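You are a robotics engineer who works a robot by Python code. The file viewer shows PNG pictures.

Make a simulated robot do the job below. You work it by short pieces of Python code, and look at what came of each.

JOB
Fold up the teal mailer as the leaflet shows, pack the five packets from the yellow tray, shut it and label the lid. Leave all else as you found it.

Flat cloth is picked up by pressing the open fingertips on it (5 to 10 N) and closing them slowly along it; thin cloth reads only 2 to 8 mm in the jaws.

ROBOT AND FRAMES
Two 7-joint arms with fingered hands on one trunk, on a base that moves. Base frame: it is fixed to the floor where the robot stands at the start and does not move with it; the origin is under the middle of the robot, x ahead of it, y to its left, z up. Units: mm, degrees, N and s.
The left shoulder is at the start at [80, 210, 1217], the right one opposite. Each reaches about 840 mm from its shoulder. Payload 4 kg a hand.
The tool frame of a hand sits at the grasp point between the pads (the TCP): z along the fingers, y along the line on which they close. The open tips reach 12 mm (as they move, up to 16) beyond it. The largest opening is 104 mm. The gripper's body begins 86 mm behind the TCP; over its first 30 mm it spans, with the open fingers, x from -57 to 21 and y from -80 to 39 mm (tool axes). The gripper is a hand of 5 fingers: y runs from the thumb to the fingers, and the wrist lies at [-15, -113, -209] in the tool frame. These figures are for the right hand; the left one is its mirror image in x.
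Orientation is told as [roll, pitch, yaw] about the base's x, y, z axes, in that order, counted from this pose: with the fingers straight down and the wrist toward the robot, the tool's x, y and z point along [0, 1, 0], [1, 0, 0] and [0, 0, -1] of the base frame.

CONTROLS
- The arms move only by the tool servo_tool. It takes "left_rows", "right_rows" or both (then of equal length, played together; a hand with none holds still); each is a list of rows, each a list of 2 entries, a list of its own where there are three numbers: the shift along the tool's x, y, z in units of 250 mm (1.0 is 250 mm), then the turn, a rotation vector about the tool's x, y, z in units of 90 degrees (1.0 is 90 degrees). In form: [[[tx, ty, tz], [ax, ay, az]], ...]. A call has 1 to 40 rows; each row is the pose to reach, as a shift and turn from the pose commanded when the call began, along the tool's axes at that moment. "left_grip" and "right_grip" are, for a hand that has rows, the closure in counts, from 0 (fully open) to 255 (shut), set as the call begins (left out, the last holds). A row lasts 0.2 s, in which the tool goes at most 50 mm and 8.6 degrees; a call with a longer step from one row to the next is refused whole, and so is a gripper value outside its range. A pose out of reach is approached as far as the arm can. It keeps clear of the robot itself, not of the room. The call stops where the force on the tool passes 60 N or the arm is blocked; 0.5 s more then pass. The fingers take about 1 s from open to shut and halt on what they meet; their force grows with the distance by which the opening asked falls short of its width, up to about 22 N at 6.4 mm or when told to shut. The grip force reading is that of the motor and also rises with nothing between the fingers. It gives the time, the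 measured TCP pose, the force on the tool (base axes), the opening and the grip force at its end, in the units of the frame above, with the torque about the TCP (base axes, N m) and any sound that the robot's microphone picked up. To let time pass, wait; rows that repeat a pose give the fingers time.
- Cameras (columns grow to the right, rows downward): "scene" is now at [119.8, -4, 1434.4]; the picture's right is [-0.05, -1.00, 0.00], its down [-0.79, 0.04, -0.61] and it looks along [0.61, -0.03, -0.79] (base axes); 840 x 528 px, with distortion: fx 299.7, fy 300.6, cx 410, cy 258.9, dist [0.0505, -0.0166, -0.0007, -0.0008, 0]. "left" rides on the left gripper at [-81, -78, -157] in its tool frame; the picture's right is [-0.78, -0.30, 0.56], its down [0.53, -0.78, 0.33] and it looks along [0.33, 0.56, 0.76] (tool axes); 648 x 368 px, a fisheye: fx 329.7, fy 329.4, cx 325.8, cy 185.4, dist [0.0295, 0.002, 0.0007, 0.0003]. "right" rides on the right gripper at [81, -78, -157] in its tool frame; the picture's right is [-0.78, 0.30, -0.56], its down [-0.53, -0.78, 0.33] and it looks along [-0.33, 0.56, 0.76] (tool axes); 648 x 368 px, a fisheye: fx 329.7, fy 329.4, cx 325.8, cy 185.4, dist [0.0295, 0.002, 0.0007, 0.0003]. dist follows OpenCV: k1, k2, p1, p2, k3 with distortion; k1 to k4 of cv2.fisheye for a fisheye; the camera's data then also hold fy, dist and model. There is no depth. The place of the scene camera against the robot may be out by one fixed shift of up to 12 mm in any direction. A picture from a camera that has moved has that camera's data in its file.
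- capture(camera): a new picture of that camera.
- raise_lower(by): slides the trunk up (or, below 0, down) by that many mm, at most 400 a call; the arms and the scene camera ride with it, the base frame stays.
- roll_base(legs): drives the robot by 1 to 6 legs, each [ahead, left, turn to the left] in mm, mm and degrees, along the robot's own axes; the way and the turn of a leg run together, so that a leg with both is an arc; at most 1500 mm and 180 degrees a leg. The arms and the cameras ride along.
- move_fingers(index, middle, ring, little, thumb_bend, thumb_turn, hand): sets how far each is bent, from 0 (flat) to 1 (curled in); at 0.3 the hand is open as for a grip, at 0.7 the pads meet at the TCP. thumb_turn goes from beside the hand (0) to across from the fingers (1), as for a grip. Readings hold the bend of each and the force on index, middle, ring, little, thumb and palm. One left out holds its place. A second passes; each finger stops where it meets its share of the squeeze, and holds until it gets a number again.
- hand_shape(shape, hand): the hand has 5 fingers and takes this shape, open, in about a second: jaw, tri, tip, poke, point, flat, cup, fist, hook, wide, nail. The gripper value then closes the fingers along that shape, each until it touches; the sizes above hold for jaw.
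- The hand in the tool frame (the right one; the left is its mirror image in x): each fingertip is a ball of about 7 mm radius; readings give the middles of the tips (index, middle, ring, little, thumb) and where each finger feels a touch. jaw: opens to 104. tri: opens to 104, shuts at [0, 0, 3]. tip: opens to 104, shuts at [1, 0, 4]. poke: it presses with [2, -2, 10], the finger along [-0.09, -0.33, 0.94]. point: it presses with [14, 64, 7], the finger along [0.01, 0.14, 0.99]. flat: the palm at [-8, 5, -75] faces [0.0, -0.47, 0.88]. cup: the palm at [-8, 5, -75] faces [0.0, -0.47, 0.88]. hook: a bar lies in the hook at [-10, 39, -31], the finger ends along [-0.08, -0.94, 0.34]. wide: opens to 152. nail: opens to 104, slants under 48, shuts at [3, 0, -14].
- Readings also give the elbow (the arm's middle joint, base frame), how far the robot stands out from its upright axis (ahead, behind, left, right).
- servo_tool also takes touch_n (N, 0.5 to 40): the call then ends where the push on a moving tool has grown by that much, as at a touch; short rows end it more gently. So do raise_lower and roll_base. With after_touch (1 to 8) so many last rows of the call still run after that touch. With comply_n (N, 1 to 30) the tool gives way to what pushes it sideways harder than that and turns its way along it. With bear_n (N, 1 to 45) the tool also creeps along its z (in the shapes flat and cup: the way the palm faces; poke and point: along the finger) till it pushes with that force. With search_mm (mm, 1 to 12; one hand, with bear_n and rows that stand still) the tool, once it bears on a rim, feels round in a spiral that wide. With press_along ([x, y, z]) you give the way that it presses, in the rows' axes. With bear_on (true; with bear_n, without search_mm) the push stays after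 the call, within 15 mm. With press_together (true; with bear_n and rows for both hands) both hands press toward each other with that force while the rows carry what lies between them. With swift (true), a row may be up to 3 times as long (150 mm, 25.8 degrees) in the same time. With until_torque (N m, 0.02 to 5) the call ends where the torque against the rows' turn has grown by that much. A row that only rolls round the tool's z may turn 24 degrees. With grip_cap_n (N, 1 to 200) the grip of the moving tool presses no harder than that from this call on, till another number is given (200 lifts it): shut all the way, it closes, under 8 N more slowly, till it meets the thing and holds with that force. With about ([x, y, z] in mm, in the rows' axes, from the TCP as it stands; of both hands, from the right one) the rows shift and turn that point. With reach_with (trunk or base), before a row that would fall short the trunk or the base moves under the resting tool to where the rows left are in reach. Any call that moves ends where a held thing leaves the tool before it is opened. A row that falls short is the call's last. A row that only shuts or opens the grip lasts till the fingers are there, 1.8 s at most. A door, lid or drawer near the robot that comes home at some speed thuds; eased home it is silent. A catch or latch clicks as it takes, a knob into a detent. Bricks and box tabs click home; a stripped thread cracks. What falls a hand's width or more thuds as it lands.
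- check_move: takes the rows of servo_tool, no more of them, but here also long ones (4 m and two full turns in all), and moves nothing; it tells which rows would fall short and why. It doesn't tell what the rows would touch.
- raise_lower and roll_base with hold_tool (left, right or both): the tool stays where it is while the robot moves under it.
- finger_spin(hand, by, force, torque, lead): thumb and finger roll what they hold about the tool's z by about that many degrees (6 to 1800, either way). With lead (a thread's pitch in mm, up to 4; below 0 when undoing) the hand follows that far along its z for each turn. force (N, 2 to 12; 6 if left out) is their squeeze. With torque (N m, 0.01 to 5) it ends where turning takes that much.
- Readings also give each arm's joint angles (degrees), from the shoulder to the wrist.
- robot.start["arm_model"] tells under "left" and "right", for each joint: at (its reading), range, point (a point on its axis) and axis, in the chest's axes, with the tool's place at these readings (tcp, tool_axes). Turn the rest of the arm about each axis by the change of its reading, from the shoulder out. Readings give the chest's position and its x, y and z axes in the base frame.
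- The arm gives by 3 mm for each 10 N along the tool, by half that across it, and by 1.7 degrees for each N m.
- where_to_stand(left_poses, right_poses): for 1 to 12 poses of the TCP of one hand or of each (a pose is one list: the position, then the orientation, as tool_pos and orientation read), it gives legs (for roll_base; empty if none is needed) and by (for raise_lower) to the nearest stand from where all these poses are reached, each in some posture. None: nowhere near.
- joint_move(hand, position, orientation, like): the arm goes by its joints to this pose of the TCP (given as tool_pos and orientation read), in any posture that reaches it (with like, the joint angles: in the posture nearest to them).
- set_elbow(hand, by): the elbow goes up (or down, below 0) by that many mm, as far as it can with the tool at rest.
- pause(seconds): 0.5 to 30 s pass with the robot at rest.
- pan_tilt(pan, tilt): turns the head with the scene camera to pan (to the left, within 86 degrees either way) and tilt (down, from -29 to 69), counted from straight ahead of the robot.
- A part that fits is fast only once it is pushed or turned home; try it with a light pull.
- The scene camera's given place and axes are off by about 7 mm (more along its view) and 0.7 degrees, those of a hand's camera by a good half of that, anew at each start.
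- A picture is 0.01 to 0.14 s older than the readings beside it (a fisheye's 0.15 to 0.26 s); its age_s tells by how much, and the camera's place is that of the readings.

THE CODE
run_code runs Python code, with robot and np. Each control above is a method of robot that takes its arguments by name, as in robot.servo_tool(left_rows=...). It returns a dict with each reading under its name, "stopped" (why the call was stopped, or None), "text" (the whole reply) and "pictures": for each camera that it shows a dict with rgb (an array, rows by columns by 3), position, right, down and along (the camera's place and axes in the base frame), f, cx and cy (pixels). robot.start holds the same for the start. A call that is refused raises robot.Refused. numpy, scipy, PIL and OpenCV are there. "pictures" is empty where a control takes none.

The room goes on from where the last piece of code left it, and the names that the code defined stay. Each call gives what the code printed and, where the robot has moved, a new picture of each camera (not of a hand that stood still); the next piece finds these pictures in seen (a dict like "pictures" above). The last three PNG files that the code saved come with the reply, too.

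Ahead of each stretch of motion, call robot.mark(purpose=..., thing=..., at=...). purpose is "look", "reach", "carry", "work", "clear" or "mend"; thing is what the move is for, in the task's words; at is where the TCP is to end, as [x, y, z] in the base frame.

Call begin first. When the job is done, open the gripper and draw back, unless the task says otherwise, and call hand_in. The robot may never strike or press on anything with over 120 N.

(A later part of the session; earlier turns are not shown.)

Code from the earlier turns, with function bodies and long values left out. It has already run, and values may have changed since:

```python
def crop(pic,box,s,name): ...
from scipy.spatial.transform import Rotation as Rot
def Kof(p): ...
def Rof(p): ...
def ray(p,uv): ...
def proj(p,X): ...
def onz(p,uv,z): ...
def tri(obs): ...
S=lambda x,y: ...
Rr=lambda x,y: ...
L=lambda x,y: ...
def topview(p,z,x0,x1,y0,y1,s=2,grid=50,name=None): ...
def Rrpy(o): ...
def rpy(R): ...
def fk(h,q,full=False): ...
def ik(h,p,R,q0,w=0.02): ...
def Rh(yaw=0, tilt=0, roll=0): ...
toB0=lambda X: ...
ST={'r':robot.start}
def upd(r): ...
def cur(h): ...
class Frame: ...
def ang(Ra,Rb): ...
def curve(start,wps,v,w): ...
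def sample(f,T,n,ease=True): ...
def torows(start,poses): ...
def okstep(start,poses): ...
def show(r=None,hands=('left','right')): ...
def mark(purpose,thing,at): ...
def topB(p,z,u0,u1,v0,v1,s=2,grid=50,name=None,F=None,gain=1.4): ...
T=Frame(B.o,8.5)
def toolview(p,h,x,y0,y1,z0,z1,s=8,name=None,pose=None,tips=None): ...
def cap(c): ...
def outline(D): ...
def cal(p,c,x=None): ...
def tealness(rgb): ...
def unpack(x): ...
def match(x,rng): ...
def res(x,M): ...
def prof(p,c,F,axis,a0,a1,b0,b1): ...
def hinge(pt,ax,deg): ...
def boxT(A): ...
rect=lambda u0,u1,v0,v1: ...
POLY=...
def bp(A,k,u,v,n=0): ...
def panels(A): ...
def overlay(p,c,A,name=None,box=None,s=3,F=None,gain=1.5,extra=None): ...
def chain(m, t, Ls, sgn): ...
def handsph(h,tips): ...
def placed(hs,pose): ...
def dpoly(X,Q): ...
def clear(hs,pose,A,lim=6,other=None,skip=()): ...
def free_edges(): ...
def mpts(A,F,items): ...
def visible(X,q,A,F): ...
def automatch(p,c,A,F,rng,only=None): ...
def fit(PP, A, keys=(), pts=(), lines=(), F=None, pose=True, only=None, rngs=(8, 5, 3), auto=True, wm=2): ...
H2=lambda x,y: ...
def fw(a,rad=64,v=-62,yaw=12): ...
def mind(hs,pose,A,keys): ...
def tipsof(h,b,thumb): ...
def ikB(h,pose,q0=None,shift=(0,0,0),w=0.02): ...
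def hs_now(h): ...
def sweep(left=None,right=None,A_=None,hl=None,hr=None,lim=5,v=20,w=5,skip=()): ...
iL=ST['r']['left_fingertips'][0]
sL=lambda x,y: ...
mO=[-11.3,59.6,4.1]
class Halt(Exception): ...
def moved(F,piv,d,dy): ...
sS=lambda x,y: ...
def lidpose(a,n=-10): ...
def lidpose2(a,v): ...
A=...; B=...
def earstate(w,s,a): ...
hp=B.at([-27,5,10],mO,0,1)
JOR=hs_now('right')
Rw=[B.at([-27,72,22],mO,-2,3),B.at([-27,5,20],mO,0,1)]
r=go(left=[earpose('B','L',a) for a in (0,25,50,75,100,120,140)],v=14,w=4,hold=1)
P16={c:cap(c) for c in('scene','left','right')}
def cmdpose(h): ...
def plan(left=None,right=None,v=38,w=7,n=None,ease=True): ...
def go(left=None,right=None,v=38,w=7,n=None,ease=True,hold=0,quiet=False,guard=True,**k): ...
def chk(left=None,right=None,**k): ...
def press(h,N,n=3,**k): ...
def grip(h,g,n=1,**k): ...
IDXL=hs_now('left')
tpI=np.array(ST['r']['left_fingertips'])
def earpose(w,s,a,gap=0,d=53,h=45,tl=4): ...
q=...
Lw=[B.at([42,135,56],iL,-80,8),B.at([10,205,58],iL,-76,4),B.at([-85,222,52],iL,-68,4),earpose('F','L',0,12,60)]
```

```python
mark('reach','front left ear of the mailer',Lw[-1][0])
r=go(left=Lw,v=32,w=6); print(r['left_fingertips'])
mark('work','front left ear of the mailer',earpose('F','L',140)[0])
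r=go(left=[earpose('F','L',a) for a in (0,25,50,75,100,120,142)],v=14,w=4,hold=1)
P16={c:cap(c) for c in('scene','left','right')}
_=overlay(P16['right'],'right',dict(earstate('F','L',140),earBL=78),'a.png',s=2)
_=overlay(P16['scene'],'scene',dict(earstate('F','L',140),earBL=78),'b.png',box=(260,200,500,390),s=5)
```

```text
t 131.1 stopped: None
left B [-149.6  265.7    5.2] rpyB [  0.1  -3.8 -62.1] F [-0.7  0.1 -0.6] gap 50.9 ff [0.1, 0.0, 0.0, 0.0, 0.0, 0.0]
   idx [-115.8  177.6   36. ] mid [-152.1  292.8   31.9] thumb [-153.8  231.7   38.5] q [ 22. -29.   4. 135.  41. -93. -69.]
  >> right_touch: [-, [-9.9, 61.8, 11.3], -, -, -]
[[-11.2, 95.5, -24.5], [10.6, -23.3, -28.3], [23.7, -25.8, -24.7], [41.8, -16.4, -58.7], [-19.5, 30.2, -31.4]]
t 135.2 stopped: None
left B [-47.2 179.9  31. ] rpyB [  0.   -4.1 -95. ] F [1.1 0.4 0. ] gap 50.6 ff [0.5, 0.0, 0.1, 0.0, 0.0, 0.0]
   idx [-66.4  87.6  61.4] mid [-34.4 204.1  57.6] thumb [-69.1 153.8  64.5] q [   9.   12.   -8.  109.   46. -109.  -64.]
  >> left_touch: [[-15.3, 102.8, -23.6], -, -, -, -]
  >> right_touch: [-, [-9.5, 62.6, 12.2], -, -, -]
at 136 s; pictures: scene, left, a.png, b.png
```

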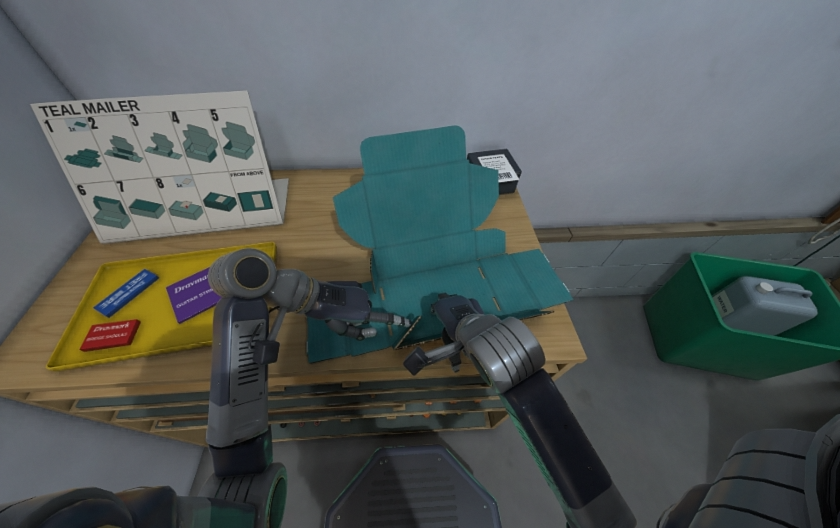

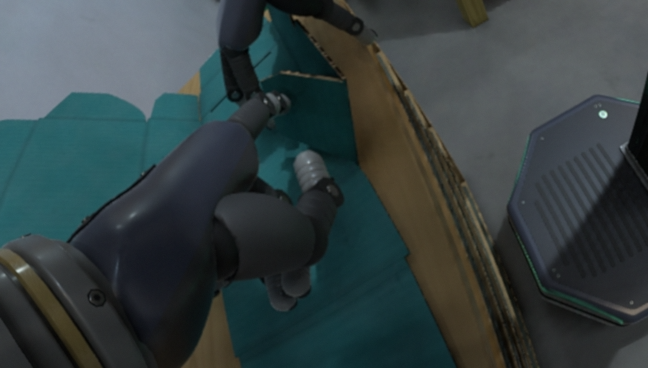

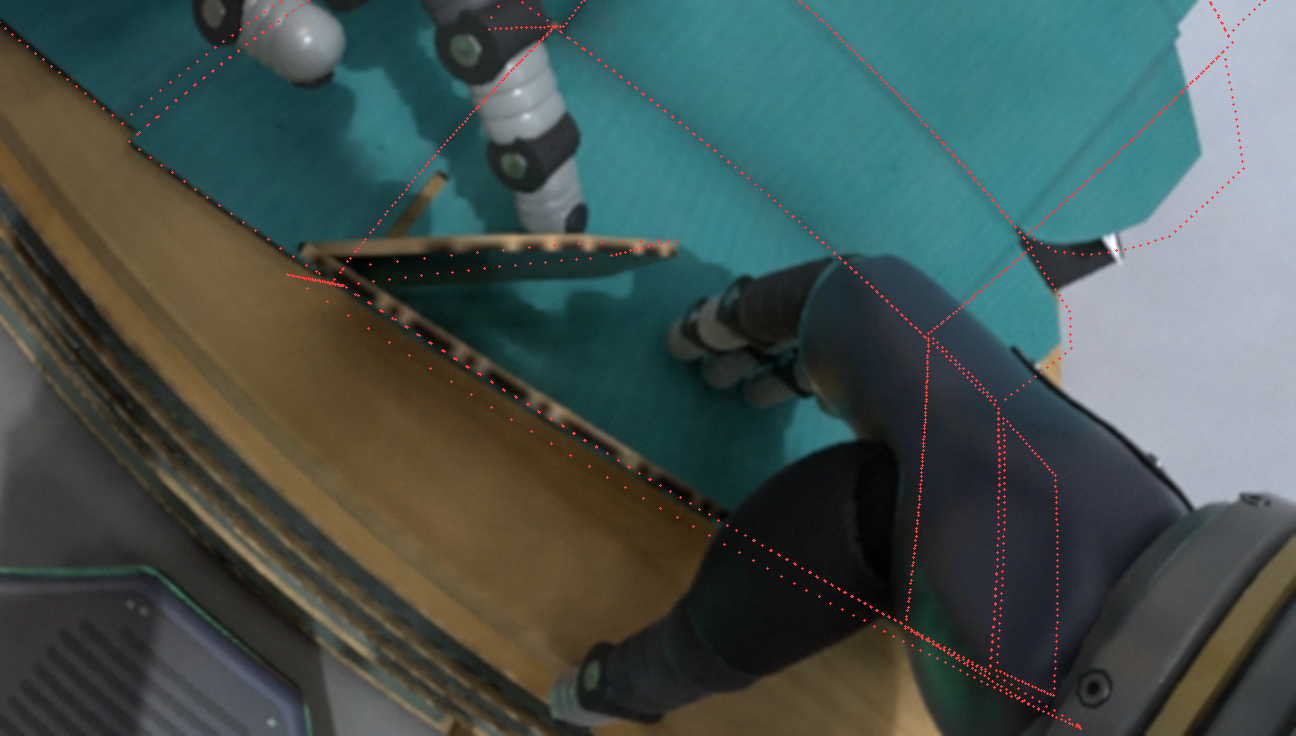

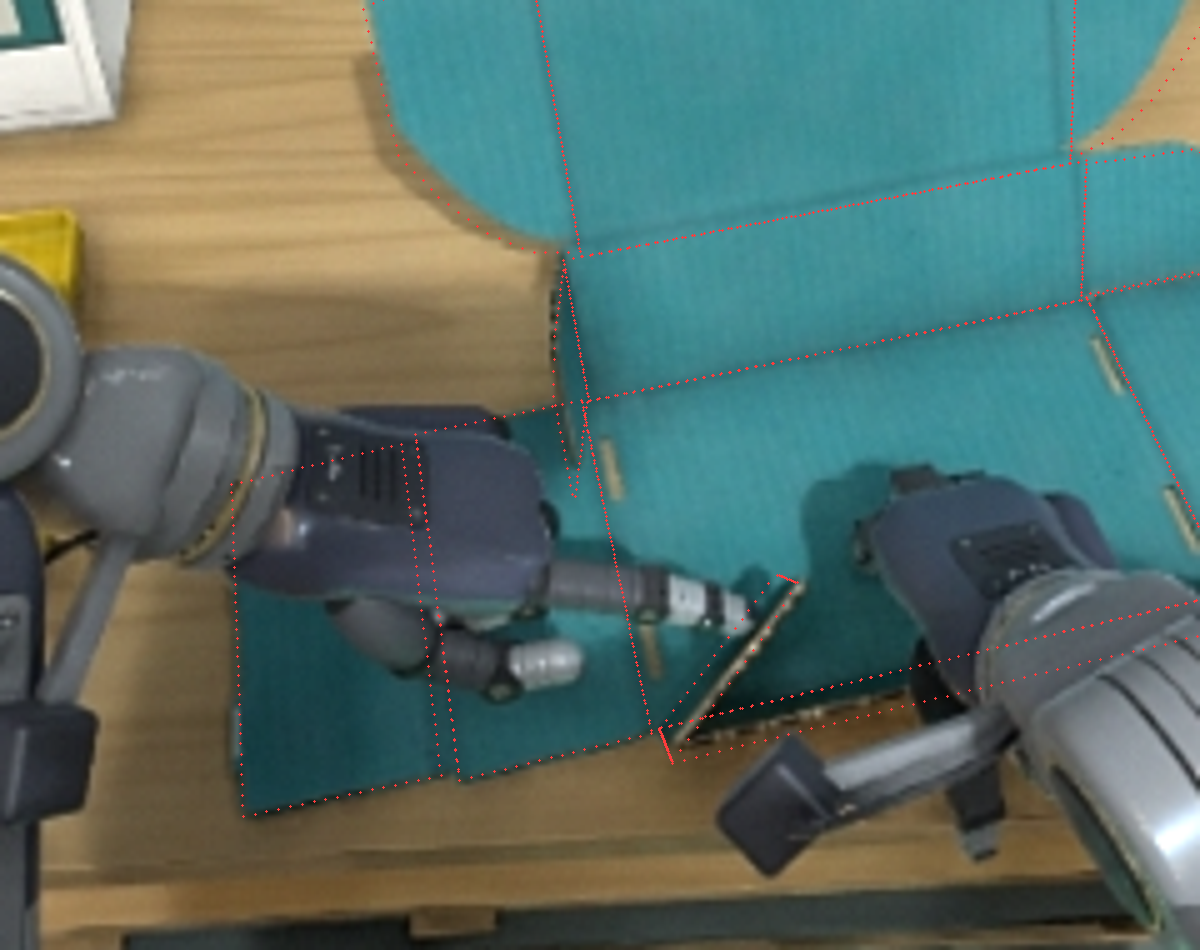

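```python
pin=B.at(bp(dict(A,front=70),'front',-135,22),[0,0,3],0,19)
mark('reach','front wall of the mailer',pin[0])
Lw=[B.at([-55,125,60],iL,-88,4),B.at([-55,175,75],iL,-75,4),B.at([-50,190,125],iL,-45,0)]
Rw=[B.pose([-91,17,35],0,6),pin]
sweep(Lw,Rw,A_=dict(A,earBL=78,earFL=78,back=64))
r=go(Lw,Rw,v=22,w=6)
r=grip('right',255,2,grip_cap_n=14); show(hands=['right'])
P17={c:cap(c) for c in('scene','left','right')}
A,B=fit(P17,dict(A,back=64,earBL=78,earFL=78),['back','lid'],only=[k for k in POLY if k[:3]!='ear' and k!='front'])
_=overlay(P17['left'],'left',A,'a.png',s=2)
_=overlay(P17['scene'],'scene',A,'b.png',box=(260,100,600,390),s=4)
```

```text
{'l:earFL:index2': (-9, '1/11'), 'l:earFL:index1': (-5, '1/11'), 'l:other': (57, '1/11', 'other:index3-palm'), 'r:base:index3': (1, '1/11'), 'r:base:middle3': (0, '1/11'), 'r:base:ring3': (3, '1/11'), 'r:table:index3': (3, '1/11'), 'r:table:middle3': (2, '1/11'), 'r:other': (57, '1/11', 'other:palm-index3'), 'l:earFL:index3': (-7, '2/11')}
Traceback (most recent call last):
  File "code57", line 7, in <module>
    r=go(Lw,Rw,v=22,w=6)
  File "code55", line 20, in go
    if 'fall short' in t: raise Halt(t[:600])
                          ^^^^^^^^^^^^^^^^^^^
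Halt: left hand would fall short: row 10 (row 10: the arm would meet the robot's body; short by 7.0 mm and 3.0 degrees; the last pose is in reach with the trunk moved by 50.0 mm; with reach_with the robot looks for a place from which the rows are in reach)
left fingertips at the last pose, as now bent (base frame): [[523.0, 128.0, 924.0], [425.0, 198.0, 929.0], [427.0, 211.0, 925.0], [444.0, 223.0, 959.0], [460.0, 148.0, 931.0]]
right fingertips at the last pose, as now bent (base frame): [[581.0, -24.0, 870.0], [588.0, -39.0, 869.0], [593.0, -56.0, 872.0], [590.0, -73.0, 890.0], [478.0, -66.0, 835.
at 137 s; pictures: scene
```

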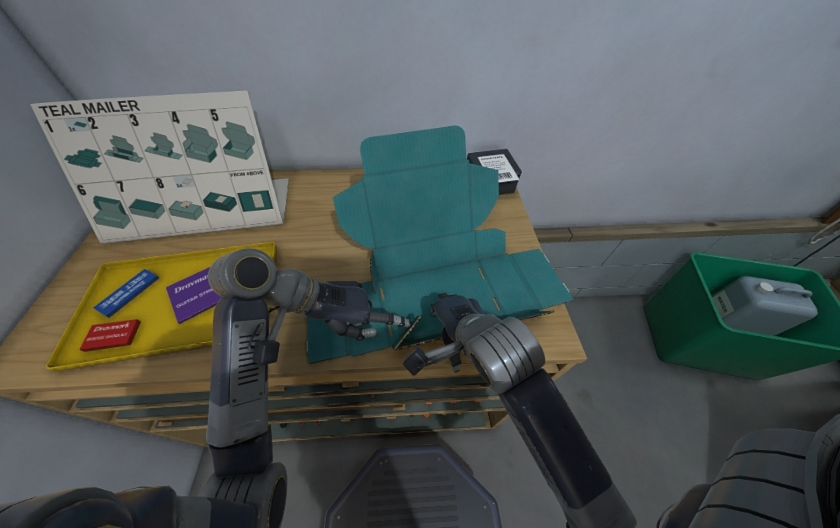

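```python
Lw=[B.at([-55,125,60],iL,-88,4),B.at([-45,172,75],iL,-78,4),B.at([10,185,122],iL,-55,2)]
r=go(Lw,Rw,v=22,w=6)
r=grip('right',255,2,grip_cap_n=14); show(hands=['right'])
P17={c:cap(c) for c in('scene','left','right')}
A,B=fit(P17,dict(A,back=64,earBL=78,earFL=78),['back','lid'],only=[k for k in POLY if k[:3]!='ear' and k!='front'])
_=overlay(P17['left'],'left',A,'a.png',s=2)
_=overlay(P17['scene'],'scene',A,'b.png',box=(260,100,600,390),s=4)
```

```text
t 141.2 stopped: None
left B [-33.9 268.9  93.1] rpyB [ -0.1  -2.1 -55. ] F [0.  0.7 0.1] gap 50.5 ff [0.1, 0.0, 0.0, 0.0, 0.1, 0.0]
   idx [ 10.9 184.  121.5] mid [-39.1 294.9 120.5] thumb [-33.2 233.9 125.6] q [  17.   11.    0.  128.   37. -113.  -39.]
right B [-100.3   21.8   56.4] rpyB [ -0.3 -18.3  -0.3] F [-0.6 -0.4 -0.3] gap 95.5 ff [0.0, 0.0, 0.1, 0.1, 0.1, 0.1]
   idx [-44.9  27.8  71.6] mid [-43.1  10.7  71.1] thumb [-156.5   22.1   36.1] q [-39. -23.  -2. 135. -29. -63.  32.]
t 145.4 stopped: None
right B [-100.3   21.9   56.4] rpyB [ -0.3 -18.3  -0.2] F [1.3 1.  0.4] gap 0.0 ff [7.8, 1.0, 3.3, 0.1, 11.7, 0.1]
   idx [-98.1  25.8  53.1] mid [-96.8  10.8  54.9] thumb [-110.2   22.1   50.2] q [-39. -23.  -2. 135. -29. -63.  32.]
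  >> right_touch: [[3.4, -3.4, 4.4], [-10.6, -2.8, 3.4], [-27.8, -2.9, 1.9], -, [0.2, -5.9, 1.6]]
fit: shift [-0.5 -0.4  0.1] T pose [-75.9 -64.3] 11.1 {'back': 59, 'lid': 3} n {'scene': 29, 'left': 0, 'right': 8} rms 0.13 []
at 145 s; pictures: scene, right, left, a.png, b.png
```

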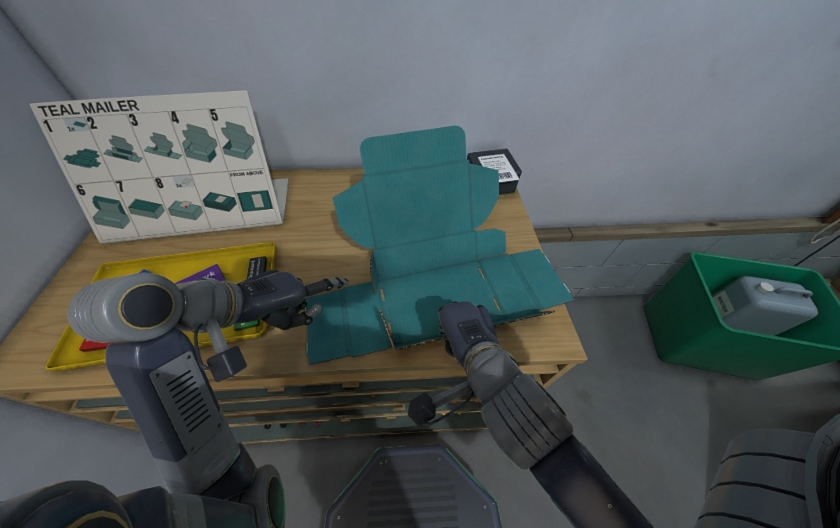

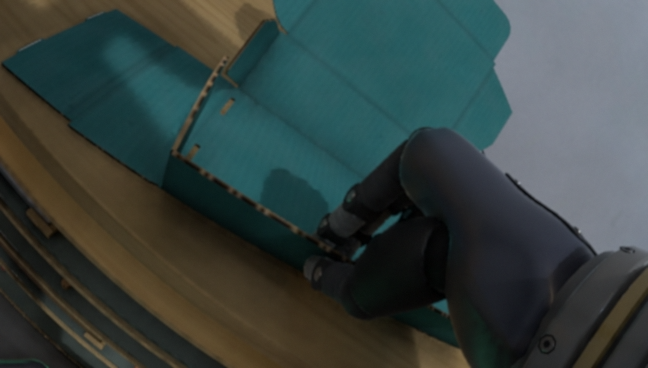

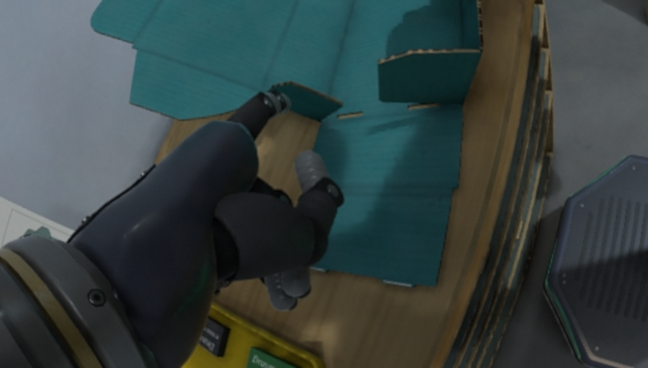

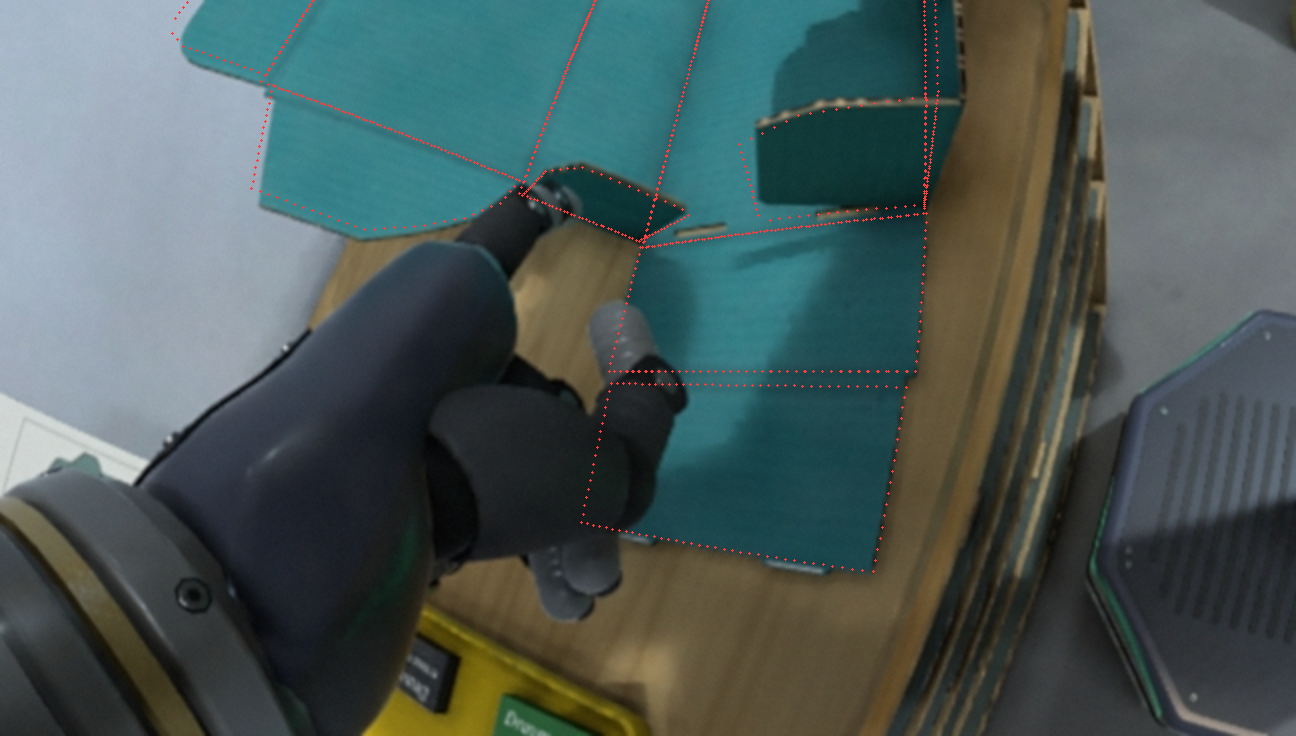

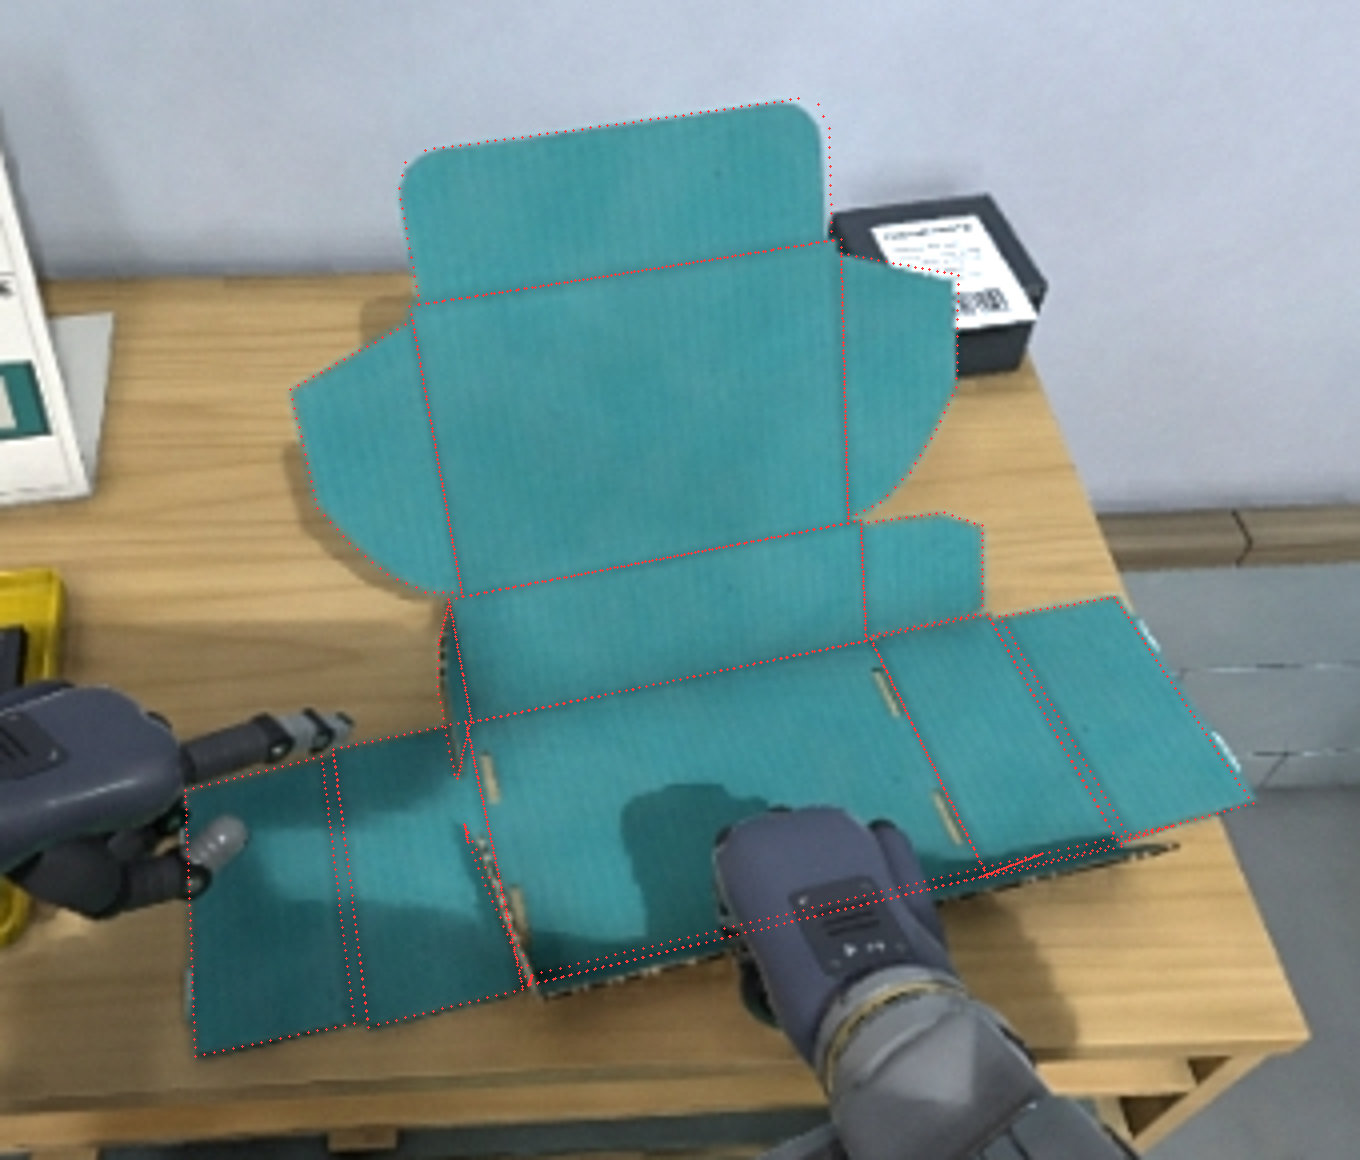

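```python
A.update(front=65,back=61,lid=0,earFL=80,earBL=78)
p,R=cur('right'); pp=B.l(p)
B2=Frame(T.w([-70,-100,0]),8.5-1.0); B3=Frame(T.w([-70,-100,0]),8.5+1.0)
tgt=(B3.w(pp),B2.R@B.R.T@R)
mark('carry','mailer blank',tgt[0])
r=go(right=[((p+tgt[0])/2+[0,0,3],Rot.from_euler('z',-6,degrees=True).as_matrix()@R),tgt],v=10,w=2)
P18={c:cap(c) for c in('scene','left','right')}
A,B=fit(P18,A,['back'],only=[k for k in POLY if k[:3]!='ear' and k!='front'],F=B3,rngs=(12,8,5,3))
_=overlay(P18['scene'],'scene',A,'b.png',box=(260,100,640,390),s=3.5)
```

```text
t 147.2 stopped: None
right B [-96.5   3.7  54. ] rpyB [ -0.3 -18.2 -12.3] F [-0.3  0.5  2.9] gap 0.0 ff [8.5, 1.5, 3.7, 0.4, 13.4, 0.0]
   idx [-95.    8.2  50.8] mid [-95.1  -6.1  51.2] thumb [-106.2    6.    47.8] q [-37. -20.  -8. 133. -40. -72.  42.]
  >> right_touch: [[3.5, -4.0, 3.7], [-10.8, -3.7, 3.9], [-28.8, -2.3, 1.1], [-42.7, -3.8, -11.3], [0.0, -7.2, 1.5]]
fit: shift [-1.7  0.3  1.6] T pose [-71.7 -99.7] 2.6 {'back': 60} n {'scene': 38, 'left': 0, 'right': 18} rms 0.50 []
at 147 s; pictures: scene, right, b.png
```

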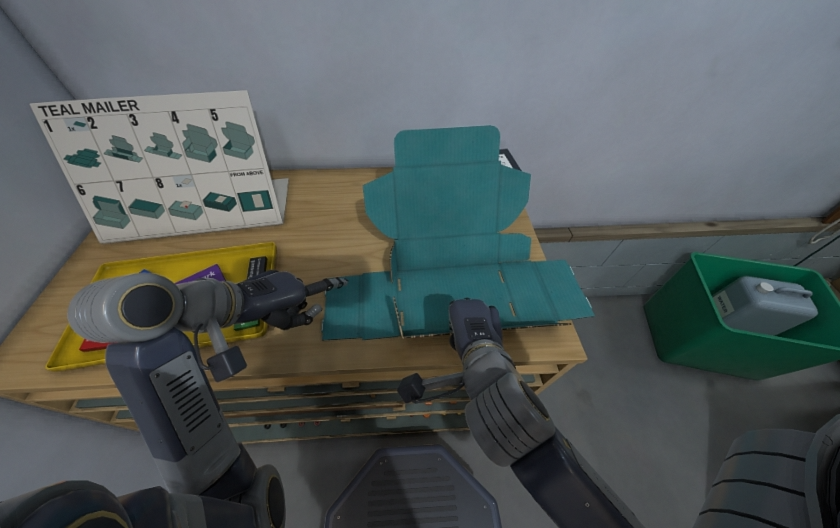

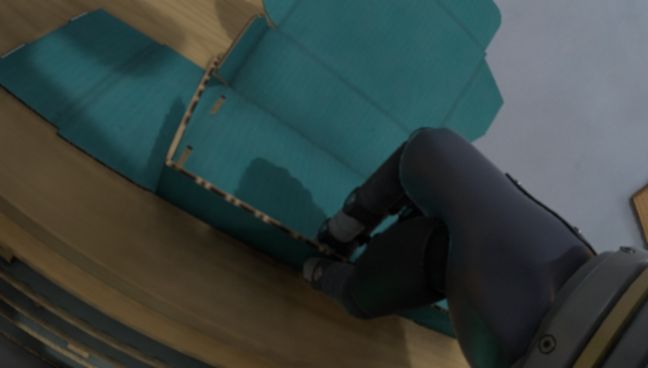

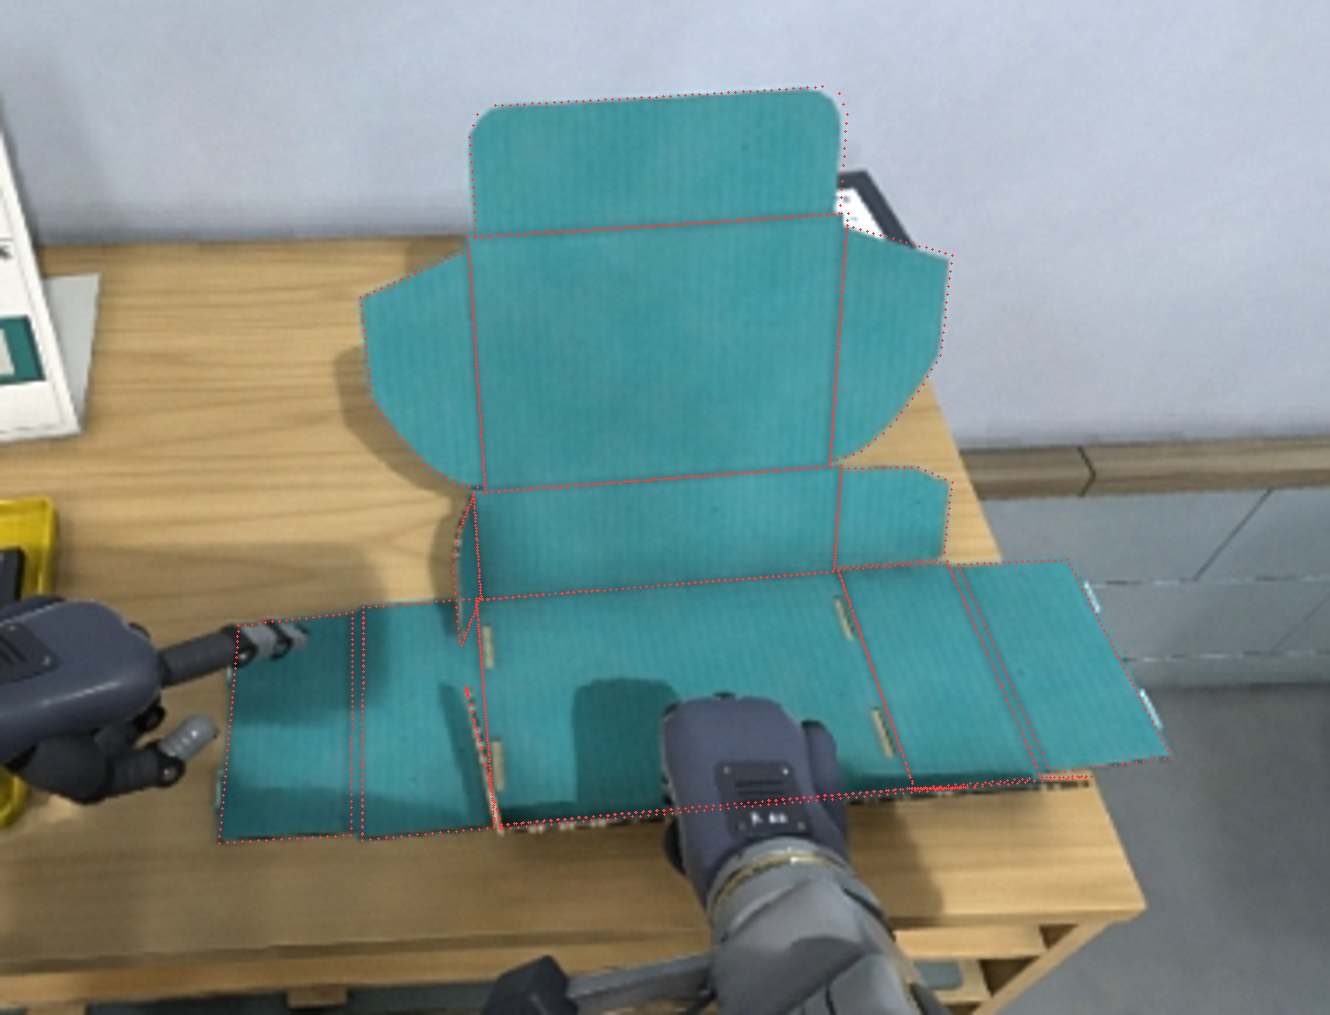

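```python
def jawtips(h,g):
    y=g/2+7; b=np.interp(y,[7,19,39,58,82],[.7,.6,.45,.3,.15]); tz=np.interp(y,[8,21,40,60,83],[3,3.2,6,2,-14])
    return tipsof(h,b,(0,-y,tz))
def wingstate(s,a,ph):
    return dict(A,**{'side'+s:a,'strip'+s:ph/2,'inner'+s:ph/2,'earF'+s:90,'earB'+s:90,'front':np.interp(a,[0,90],[A['front'],88]),'back':np.interp(ph,[60,110],[A['back'],84])})
def wingpose(s,a,ph,tl,g=70,d=58,n=-9,u=0,yaw=90):
    sg=1 if s=='L' else -1; h='left' if s=='L' else 'right'
    return B.at(bp(wingstate(s,a,ph),'inner'+s,u,sg*(204.8+d),n),jawtips(h,g)[1],-sg*yaw,tl)
J70R=handsph('right',jawtips('right',70)); JOL=handsph('left',jawtips('left',100)); mL=jawtips('left',100)[1]
holdL=B.at([0,55,10],mL,0,1)
keys=[(0,0,52,62,-22,80),(20,0,50,58,-15,83),(45,0,45,56,-10,87),(70,0,42,56,-9,90),(90,0,40,56,-9,90),(90,30,42,56,-9,90),(90,60,42,54,-9,90),(90,90,36,52,-9,90),(90,110,24,54,-9,90),(90,128,10,54,-9,90)]
for sh in ((-20,-140,0),(-25,-140,30)):
    q=None;o=[]
    for a,ph,tl,d,n,yw in keys:
        ps=wingpose('R',a,ph,tl,70,d,n,yaw=yw); q,e=ikB('right',ps,q,sh); o.append((round(q[3]),round(q[5]),round(q[6]),round(e)))
        if sh[2]==0: print(a,ph,'thumb',B.l(ps[0]+ps[1]@jawtips('right',70)[4]),clear(J70R,ps,wingstate('R',a,ph),lim=5,other=(JOL,holdL)))
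    print(sh,o); o=[]
    for w in 'BF':
        q=None
        for a in (0,60,140): q,e=ikB('right',earpose(w,'R',a),q,sh); o.append((round(q[3]),round(q[5]),round(e)))
    print('  ears',o,'L',ikB('left',holdL,None,sh))
print(clear(JOL,holdL,dict(A,front=88,earFL=80),8))
```

```text
0 0 thumb [ -20.1 -317.5  -86.9] {'innerR:ring2': -8, 'innerR:middle2': -8, 'innerR:middle3': -6, 'innerR:index2': -7, 'innerR:index1': 4, 'innerR:ring3': -8, 'innerR:index3': -2, 'other:index2-cam': 289}
20 0 thumb [ -17.7 -313.5  -29.2] {'innerR:ring2': -7, 'innerR:little3': 4, 'innerR:middle2': -7, 'innerR:middle3': -6, 'innerR:index2': -9, 'innerR:ring3': -7, 'innerR:index3': -7, 'other:index2-cam': 255}
45 0 thumb [ -14.2 -288.    32.5] {'innerR:ring2': -7, 'innerR:little3': 4, 'innerR:middle2': -5, 'innerR:middle3': -8, 'innerR:index2': -7, 'innerR:ring3': -7, 'innerR:index3': -7, 'other:index2-cam': 209}
70 0 thumb [ -11.  -242.7   71.8] {'innerR:ring2': -2, 'innerR:middle2': -8, 'innerR:middle3': -8, 'innerR:index2': -1, 'innerR:ring3': -2, 'innerR:index3': -1, 'other:index2-cam': 163}
90 0 thumb [ -11.  -198.1   85.5] {'innerR:ring2': 4, 'innerR:middle2': -3, 'innerR:middle3': -2, 'innerR:index2': 4, 'innerR:ring3': 3, 'innerR:index3': 2, 'other:index2-cam': 130}
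90 30 thumb [ -11.  -165.2   80. ] {'innerR:index3': 2, 'innerR:middle3': 1, 'innerR:ring3': 5, 'other:index2-cam': 115}
90 60 thumb [ -11.  -141.6   61.1] {'innerR:index3': 1, 'innerR:middle3': 1, 'other:index3-palm': 101}
90 90 thumb [ -11.  -136.    41.3] {'sideR:thumb3': 5, 'innerR:index3': 1, 'innerR:middle3': 1, 'innerR:ring3': 5, 'other:index3-palm': 84}
90 110 thumb [ -11.  -142.    36.9] {'innerR:index3': 1, 'innerR:middle3': 1, 'innerR:ring3': 5, 'other:middle2-palm': 76}
90 128 thumb [ -11.  -153.    39.8] {'innerR:index3': 0, 'innerR:middle3': 1, 'innerR:ring3': 4, 'other:middle2-palm': 76}
(-20, -140, 0) [(47, 91, 61, 60), (54, 91, 67, 49), (66, 86, 76, 44), (77, 80, 84, 51), (86, 73, 89, 57), (88, 70, 90, 63), (89, 69, 91, 68), (91, 68, 94, 72), (96, 67, 102, 81), (102, 68, 111, 96)]
  ears [(82, -62, 136), (87, -64, 92), (94, -60, 125), (111, -84, 0), (98, -81, 0), (99, -76, 58)] L (array([ -9. ,   4.4, -23.2, 115.3, -19. , -87.1,  30.5]), np.float64(0.01739298859667603))
(-25, -140, 30) [(45, 90, 58, 74), (52, 90, 65, 61), (64, 86, 74, 53), (75, 80, 81, 57), (83, 74, 87, 62), (85, 71, 88, 67), (86, 70, 88, 72), (88, 69, 91, 75), (93, 67, 99, 82), (99, 69, 108, 95)]
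  ears [(80, -61, 141), (85, -64, 96), (91, -60, 128), (106, -83, 0), (94, -80, 0), (96, -77, 58)] L (array([ -7.5,   1.7, -23.5, 111.1, -19.6, -80.4,  31.4]), np.float64(0.01843964610066716))
{'base:index3': 2, 'base:middle3': 0, 'base:ring3': 5, 'front:thumb2': 8, 'front:thumb1': -1, 'table:index3': 4, 'table:middle3': 3, 'table:ring3': 7, 'table:thumb3': 3}
at 147 s; pictures: none, as the robot has not moved
```

```python
qS=np.array([14,29,9,76,46,-102,-82.])
for sh in ((-20,-140,0),(-25,-140,30),(-20,-160,20)):
    q=qS;o=[]
    for a,ph,tl,d,n,yw in keys:
        ps=wingpose('R',a,ph,tl,70,d,n,yaw=yw); q,e=ikB('right',ps,q,sh); o.append((round(q[3]),round(q[5]),round(q[6]),round(e)))
    print(sh,o); o=[]
    for w in 'BF':
        q=qS
        for a in (0,60,140): q,e=ikB('right',earpose(w,'R',a),q,sh); o.append((round(q[3]),round(q[5]),round(e)))
    print('  ears',o,'L',ikB('left',holdL,np.array([0,20,0,100,0,-80,0.]),sh)[0].round())
```

```text
(-20, -140, 0) [(2, -113, -131, 2), (29, -115, -112, 0), (49, -115, -95, 0), (61, -112, -84, 0), (70, -107, -78, 0), (72, -103, -78, 0), (71, -100, -80, 0), (73, -98, -80, 0), (78, -97, -75, 0), (82, -98, -68, 0)]
  ears [(35, -99, 0), (62, -109, 0), (61, -103, 0), (111, -115, 0), (98, -114, 0), (87, -115, 0)] L [-17.   4. -15. 115. -19. -87.  30.]
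(-25, -140, 30) [(2, -111, -134, 20), (14, -115, -122, 0), (42, -115, -102, 0), (56, -113, -90, 0), (65, -108, -84, 0), (67, -104, -84, 0), (66, -101, -86, 0), (68, -98, -86, 0), (73, -97, -80, 0), (78, -98, -73, 0)]
  ears [(27, -94, 0), (57, -104, 0), (57, -99, 0), (106, -111, 0), (94, -113, 0), (83, -115, 0)] L [-16.   2. -15. 111. -20. -80.  31.]
(-20, -160, 20) [(2, -111, -133, 5), (28, -115, -114, 0), (50, -115, -97, 0), (62, -112, -86, 0), (70, -107, -80, 0), (71, -103, -80, 0), (70, -100, -83, 0), (71, -98, -83, 0), (76, -97, -77, 0), (80, -98, -70, 0)]
  ears [(34, -96, 0), (62, -105, 0), (60, -99, 0), (110, -110, 0), (98, -112, 0), (86, -115, 0)] L [-14.  -0. -14. 115. -18. -81.  27.]
at 147 s; pictures: none, as the robot has not moved
```

```python
for sh in ((0,-215,40),(0,-240,40)):
    q=qS;o=[]
    for a,ph,tl,d,n,yw in keys:
        ps=wingpose('R',a,ph,tl,70,d,n,yaw=yw); q,e=ikB('right',ps,q,sh); o.append((round(q[3]),round(q[5]),round(q[6]),round(e)))
    print(sh,o); o=[]
    for w in 'BF':
        q=qS
        for a in (0,60,140): q,e=ikB('right',earpose(w,'R',a),q,sh); o.append((round(q[3]),round(q[5]),round(e)))
    print('  ears',o,'L',ikB('left',holdL,np.array([0,20,0,100,0,-80,0.]),sh)[0].round())
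```

```text
(0, -215, 40) [(20, -112, -128, 0), (42, -115, -112, 0), (60, -115, -96, 0), (70, -112, -86, 0), (76, -106, -80, 0), (76, -101, -81, 0), (74, -97, -84, 0), (75, -95, -83, 0), (79, -95, -77, 0), (83, -97, -70, 0)]
  ears [(45, -94, 0), (69, -101, 0), (65, -94, 0), (115, -99, 0), (103, -104, 0), (90, -108, 0)] L [ -6. -10.  -9. 119. -12. -72.  16.]
(0, -240, 40) [(27, -110, -125, 0), (46, -115, -111, 0), (63, -115, -95, 0), (72, -112, -86, 0), (77, -106, -80, 0), (77, -101, -81, 0), (75, -97, -84, 0), (75, -94, -83, 0), (79, -94, -77, 0), (82, -97, -70, 0)]
  ears [(46, -92, 0), (70, -99, 0), (65, -92, 0), (116, -95, 0), (104, -101, 0), (89, -105, 0)] L [ -3. -12.  -5. 120.  -8. -71.  10.]
at 147 s; pictures: none, as the robot has not moved
```

```python
mark('clear','front wall of the mailer',B.w([-80,-225,125]))
p,R=cur('right')
r=grip('right',0,1,grip_cap_n=200)
r=go(right=[(p-R[:,2]*25+[0,0,4],R),(B.w([-85,-5,88]),B.R@Rh(15,12))],v=22)
mark('reach','back right ear of the mailer',earpose('B','R',0,12,55)[0])
r=upd(robot.raise_lower(by=40)); r=upd(robot.roll_base(legs=[[0.,-225.,0.]]))
r=upd(robot.hand_shape(shape='jaw',hand='left')); r=upd(robot.hand_shape(shape='flat',hand='right')); show()
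print(r['right_fingertips'],r['left_fingertips'],T.l(r['chest position']))
P19={c:cap(c) for c in('scene','left','right')}
A,B=fit(P19,A,['back'],only=[k for k in POLY if k[:3]!='ear' and k!='front'])
_=overlay(P19['scene'],'scene',A,'b.png',box=(180,100,560,390),s=3.5)
```

```text
t 154.3 stopped: None
right B [-86.4  -5.3  87.2] rpyB [  0.1 -12.1  15. ] F [-0.   0.3  0.4] gap 96.8 ff [0.0, 0.1, 0.0, 0.0, 0.0, 0.0]
   idx [-32.3  15.4  96.5] mid [-27.4  -1.5  95.7] thumb [-143.   -21.2   73.1] q [-26. -11.  14. 139.   6. -80.  -2.]
t 159.9 stopped: None
left B [-88.   71.4 133.8] rpyB [ -0.1  -2.1 -46.4] F [-0.  -0.6  0.5] gap 103.5 ff [0.0, 0.0, 0.0, 0.0, 0.0, 0.1]
   idx [-52.   25.6 133. ] mid [-39.3  36.1 132.3] thumb [-128.4  114.1  130. ] q [  19.   11.   -1.  129.   37. -113.  -38.]
right B [ -95.  -230.5  128.4] rpyB [  0.1 -12.1  14.9] F [ 0.2 -0.5 -0.9] gap 0.2 ff [0.0, 0.0, 0.1, 0.0, 0.0, 0.0]
   idx [ -14.6 -197.3  167.2] mid [   0.8 -215.7  164. ] thumb [ -66.5 -175.1  184.8] q [-28. -11.  15. 139.   6. -79.  -2.]
[[11.4, 92.5, -19.8], [-10.4, 101.7, -14.6], [-32.3, 91.9, -18.0], [-54.3, 75.2, -34.7], [46.2, 52.7, -46.3]] [[-5.5, 58.0, 2.9], [10.9, 59.1, 3.6], [27.6, 59.5, 0.3], [43.4, 56.7, -18.9], [0.2, -58.8, 1.6]] [-524.  -214.7  396. ]
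fit: shift [ 1.4 -1.   0.1] T pose [ -70.3 -100.7] 2.7 {'back': 60} n {'scene': 18, 'left': 5, 'right': 6} rms 0.50 []
at 160 s; pictures: scene, right, left, b.png
```

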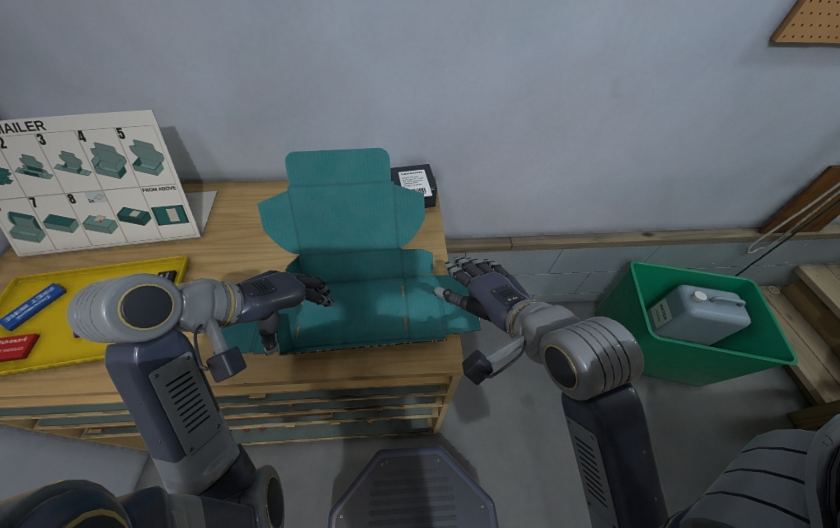

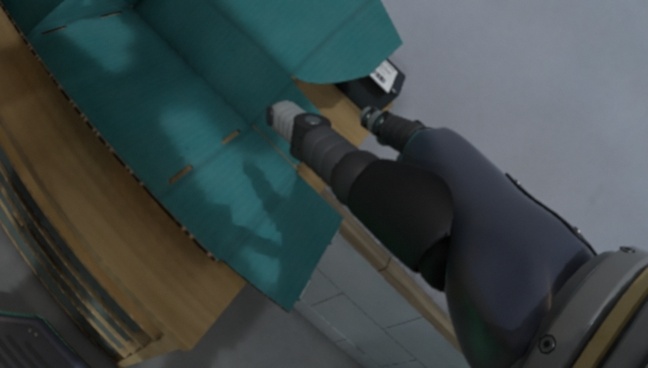

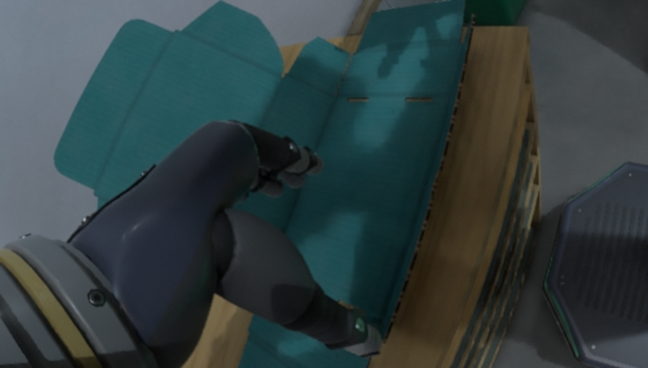

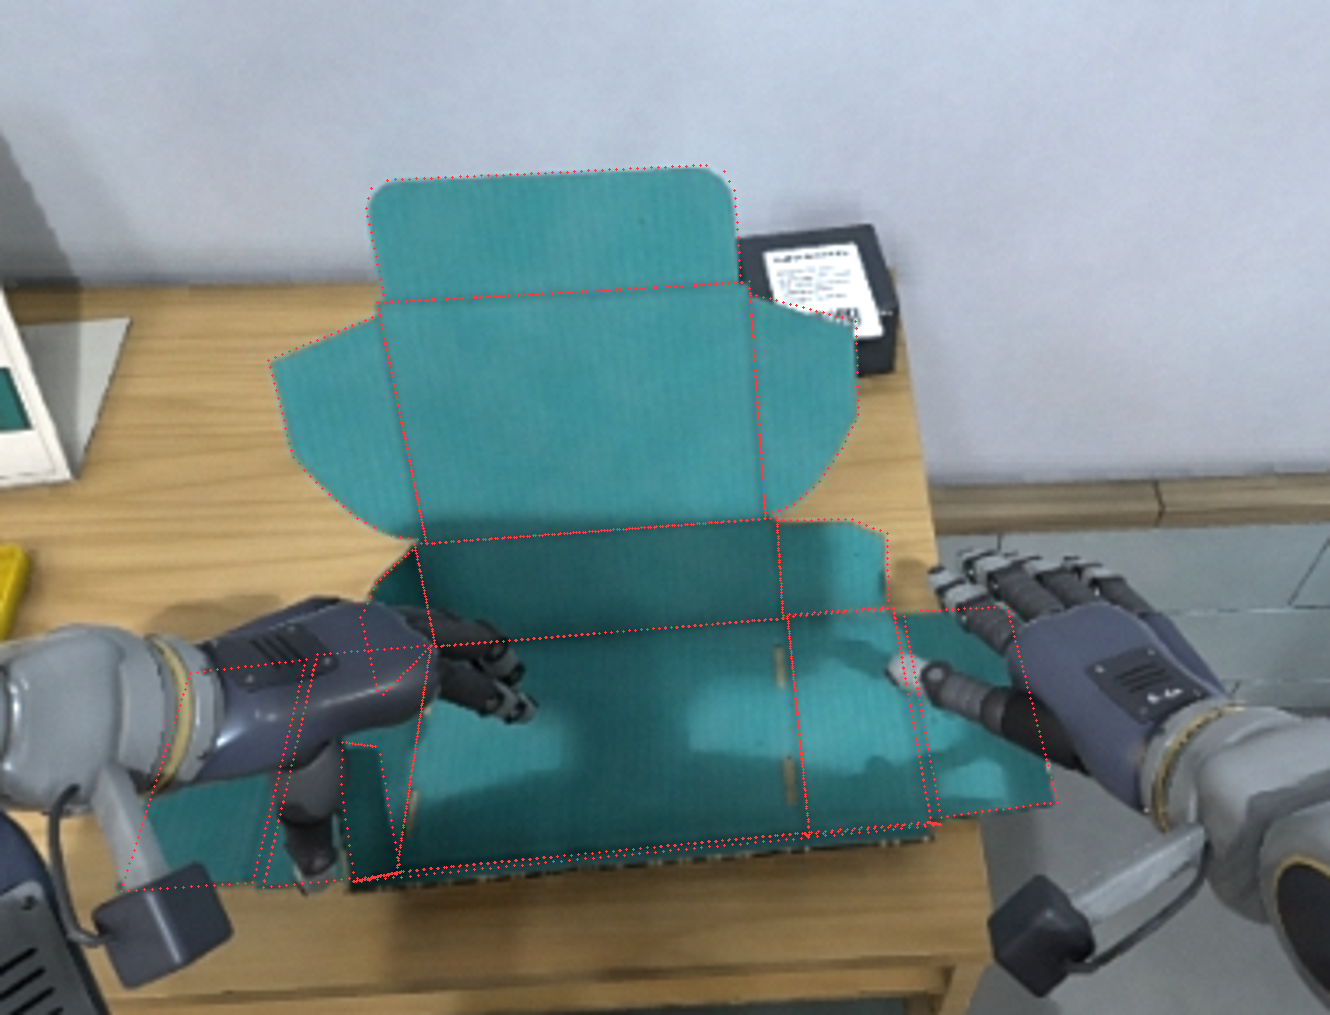

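```python
A['front']=61
r=upd(robot.move_fingers(hand='right',middle=.95,ring=.95,little=.95)); print(r['right_fingertips'])
IDXR=handsph('right',np.r_[tpI[:4]*[-1,1,1],[[50,51,-46]]])
mL=r['left_fingertips'][1]
Lw=[B.at([-32,60,95],mL,-8,-12),B.at([-14,62,20],mL,0,-23)]
Rw=[B.at([40,-250,110],np.array(iL)*[-1,1,1],55,6),B.at([100,-225,55],np.array(iL)*[-1,1,1],76,4),earpose('B','R',0,12,58)]
sweep(Lw,Rw,hr=IDXR); chk(Lw,Rw)
for a in (0,30,60,90,115,140): print(a,clear(IDXR,earpose('B','R',a),earstate('B','R',a),lim=6,other=(hs_now('left'),Lw[-1])))
```

```text
[[11.5, 96.5, -24.5], [-11.7, 59.5, 8.0], [-33.9, 51.2, 3.2], [-61.5, 44.0, -14.5], [41.2, 56.1, -47.0]]
{'l:other': (195, '1/17', 'other:index2-thumb3'), 'r:other': (195, '1/17', 'other:thumb3-index2'), 'l:front:thumb3': (-2, '17/17'), 'r:earBR:index3': (4, '16/17'), 'r:earBR:index2': (4, '16/17')}
11 rows: every row is in reach
0 {'earBR:index2': -8, 'earBR:index1': 4, 'earBR:index3': -5, 'other:index3-index1': 230}
30 {'earBR:index3': 2, 'earBR:index2': 4, 'other:index3-index1': 213}
60 {'earBR:index3': 2, 'other:index3-index1': 193}
90 {'earBR:index3': 2, 'other:index3-palm': 168}
115 {'earBR:index3': 2, 'other:index3-index1': 150}
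140 {'earBR:index3': 2, 'other:index3-index1': 138}
at 161 s; pictures: scene, right
```

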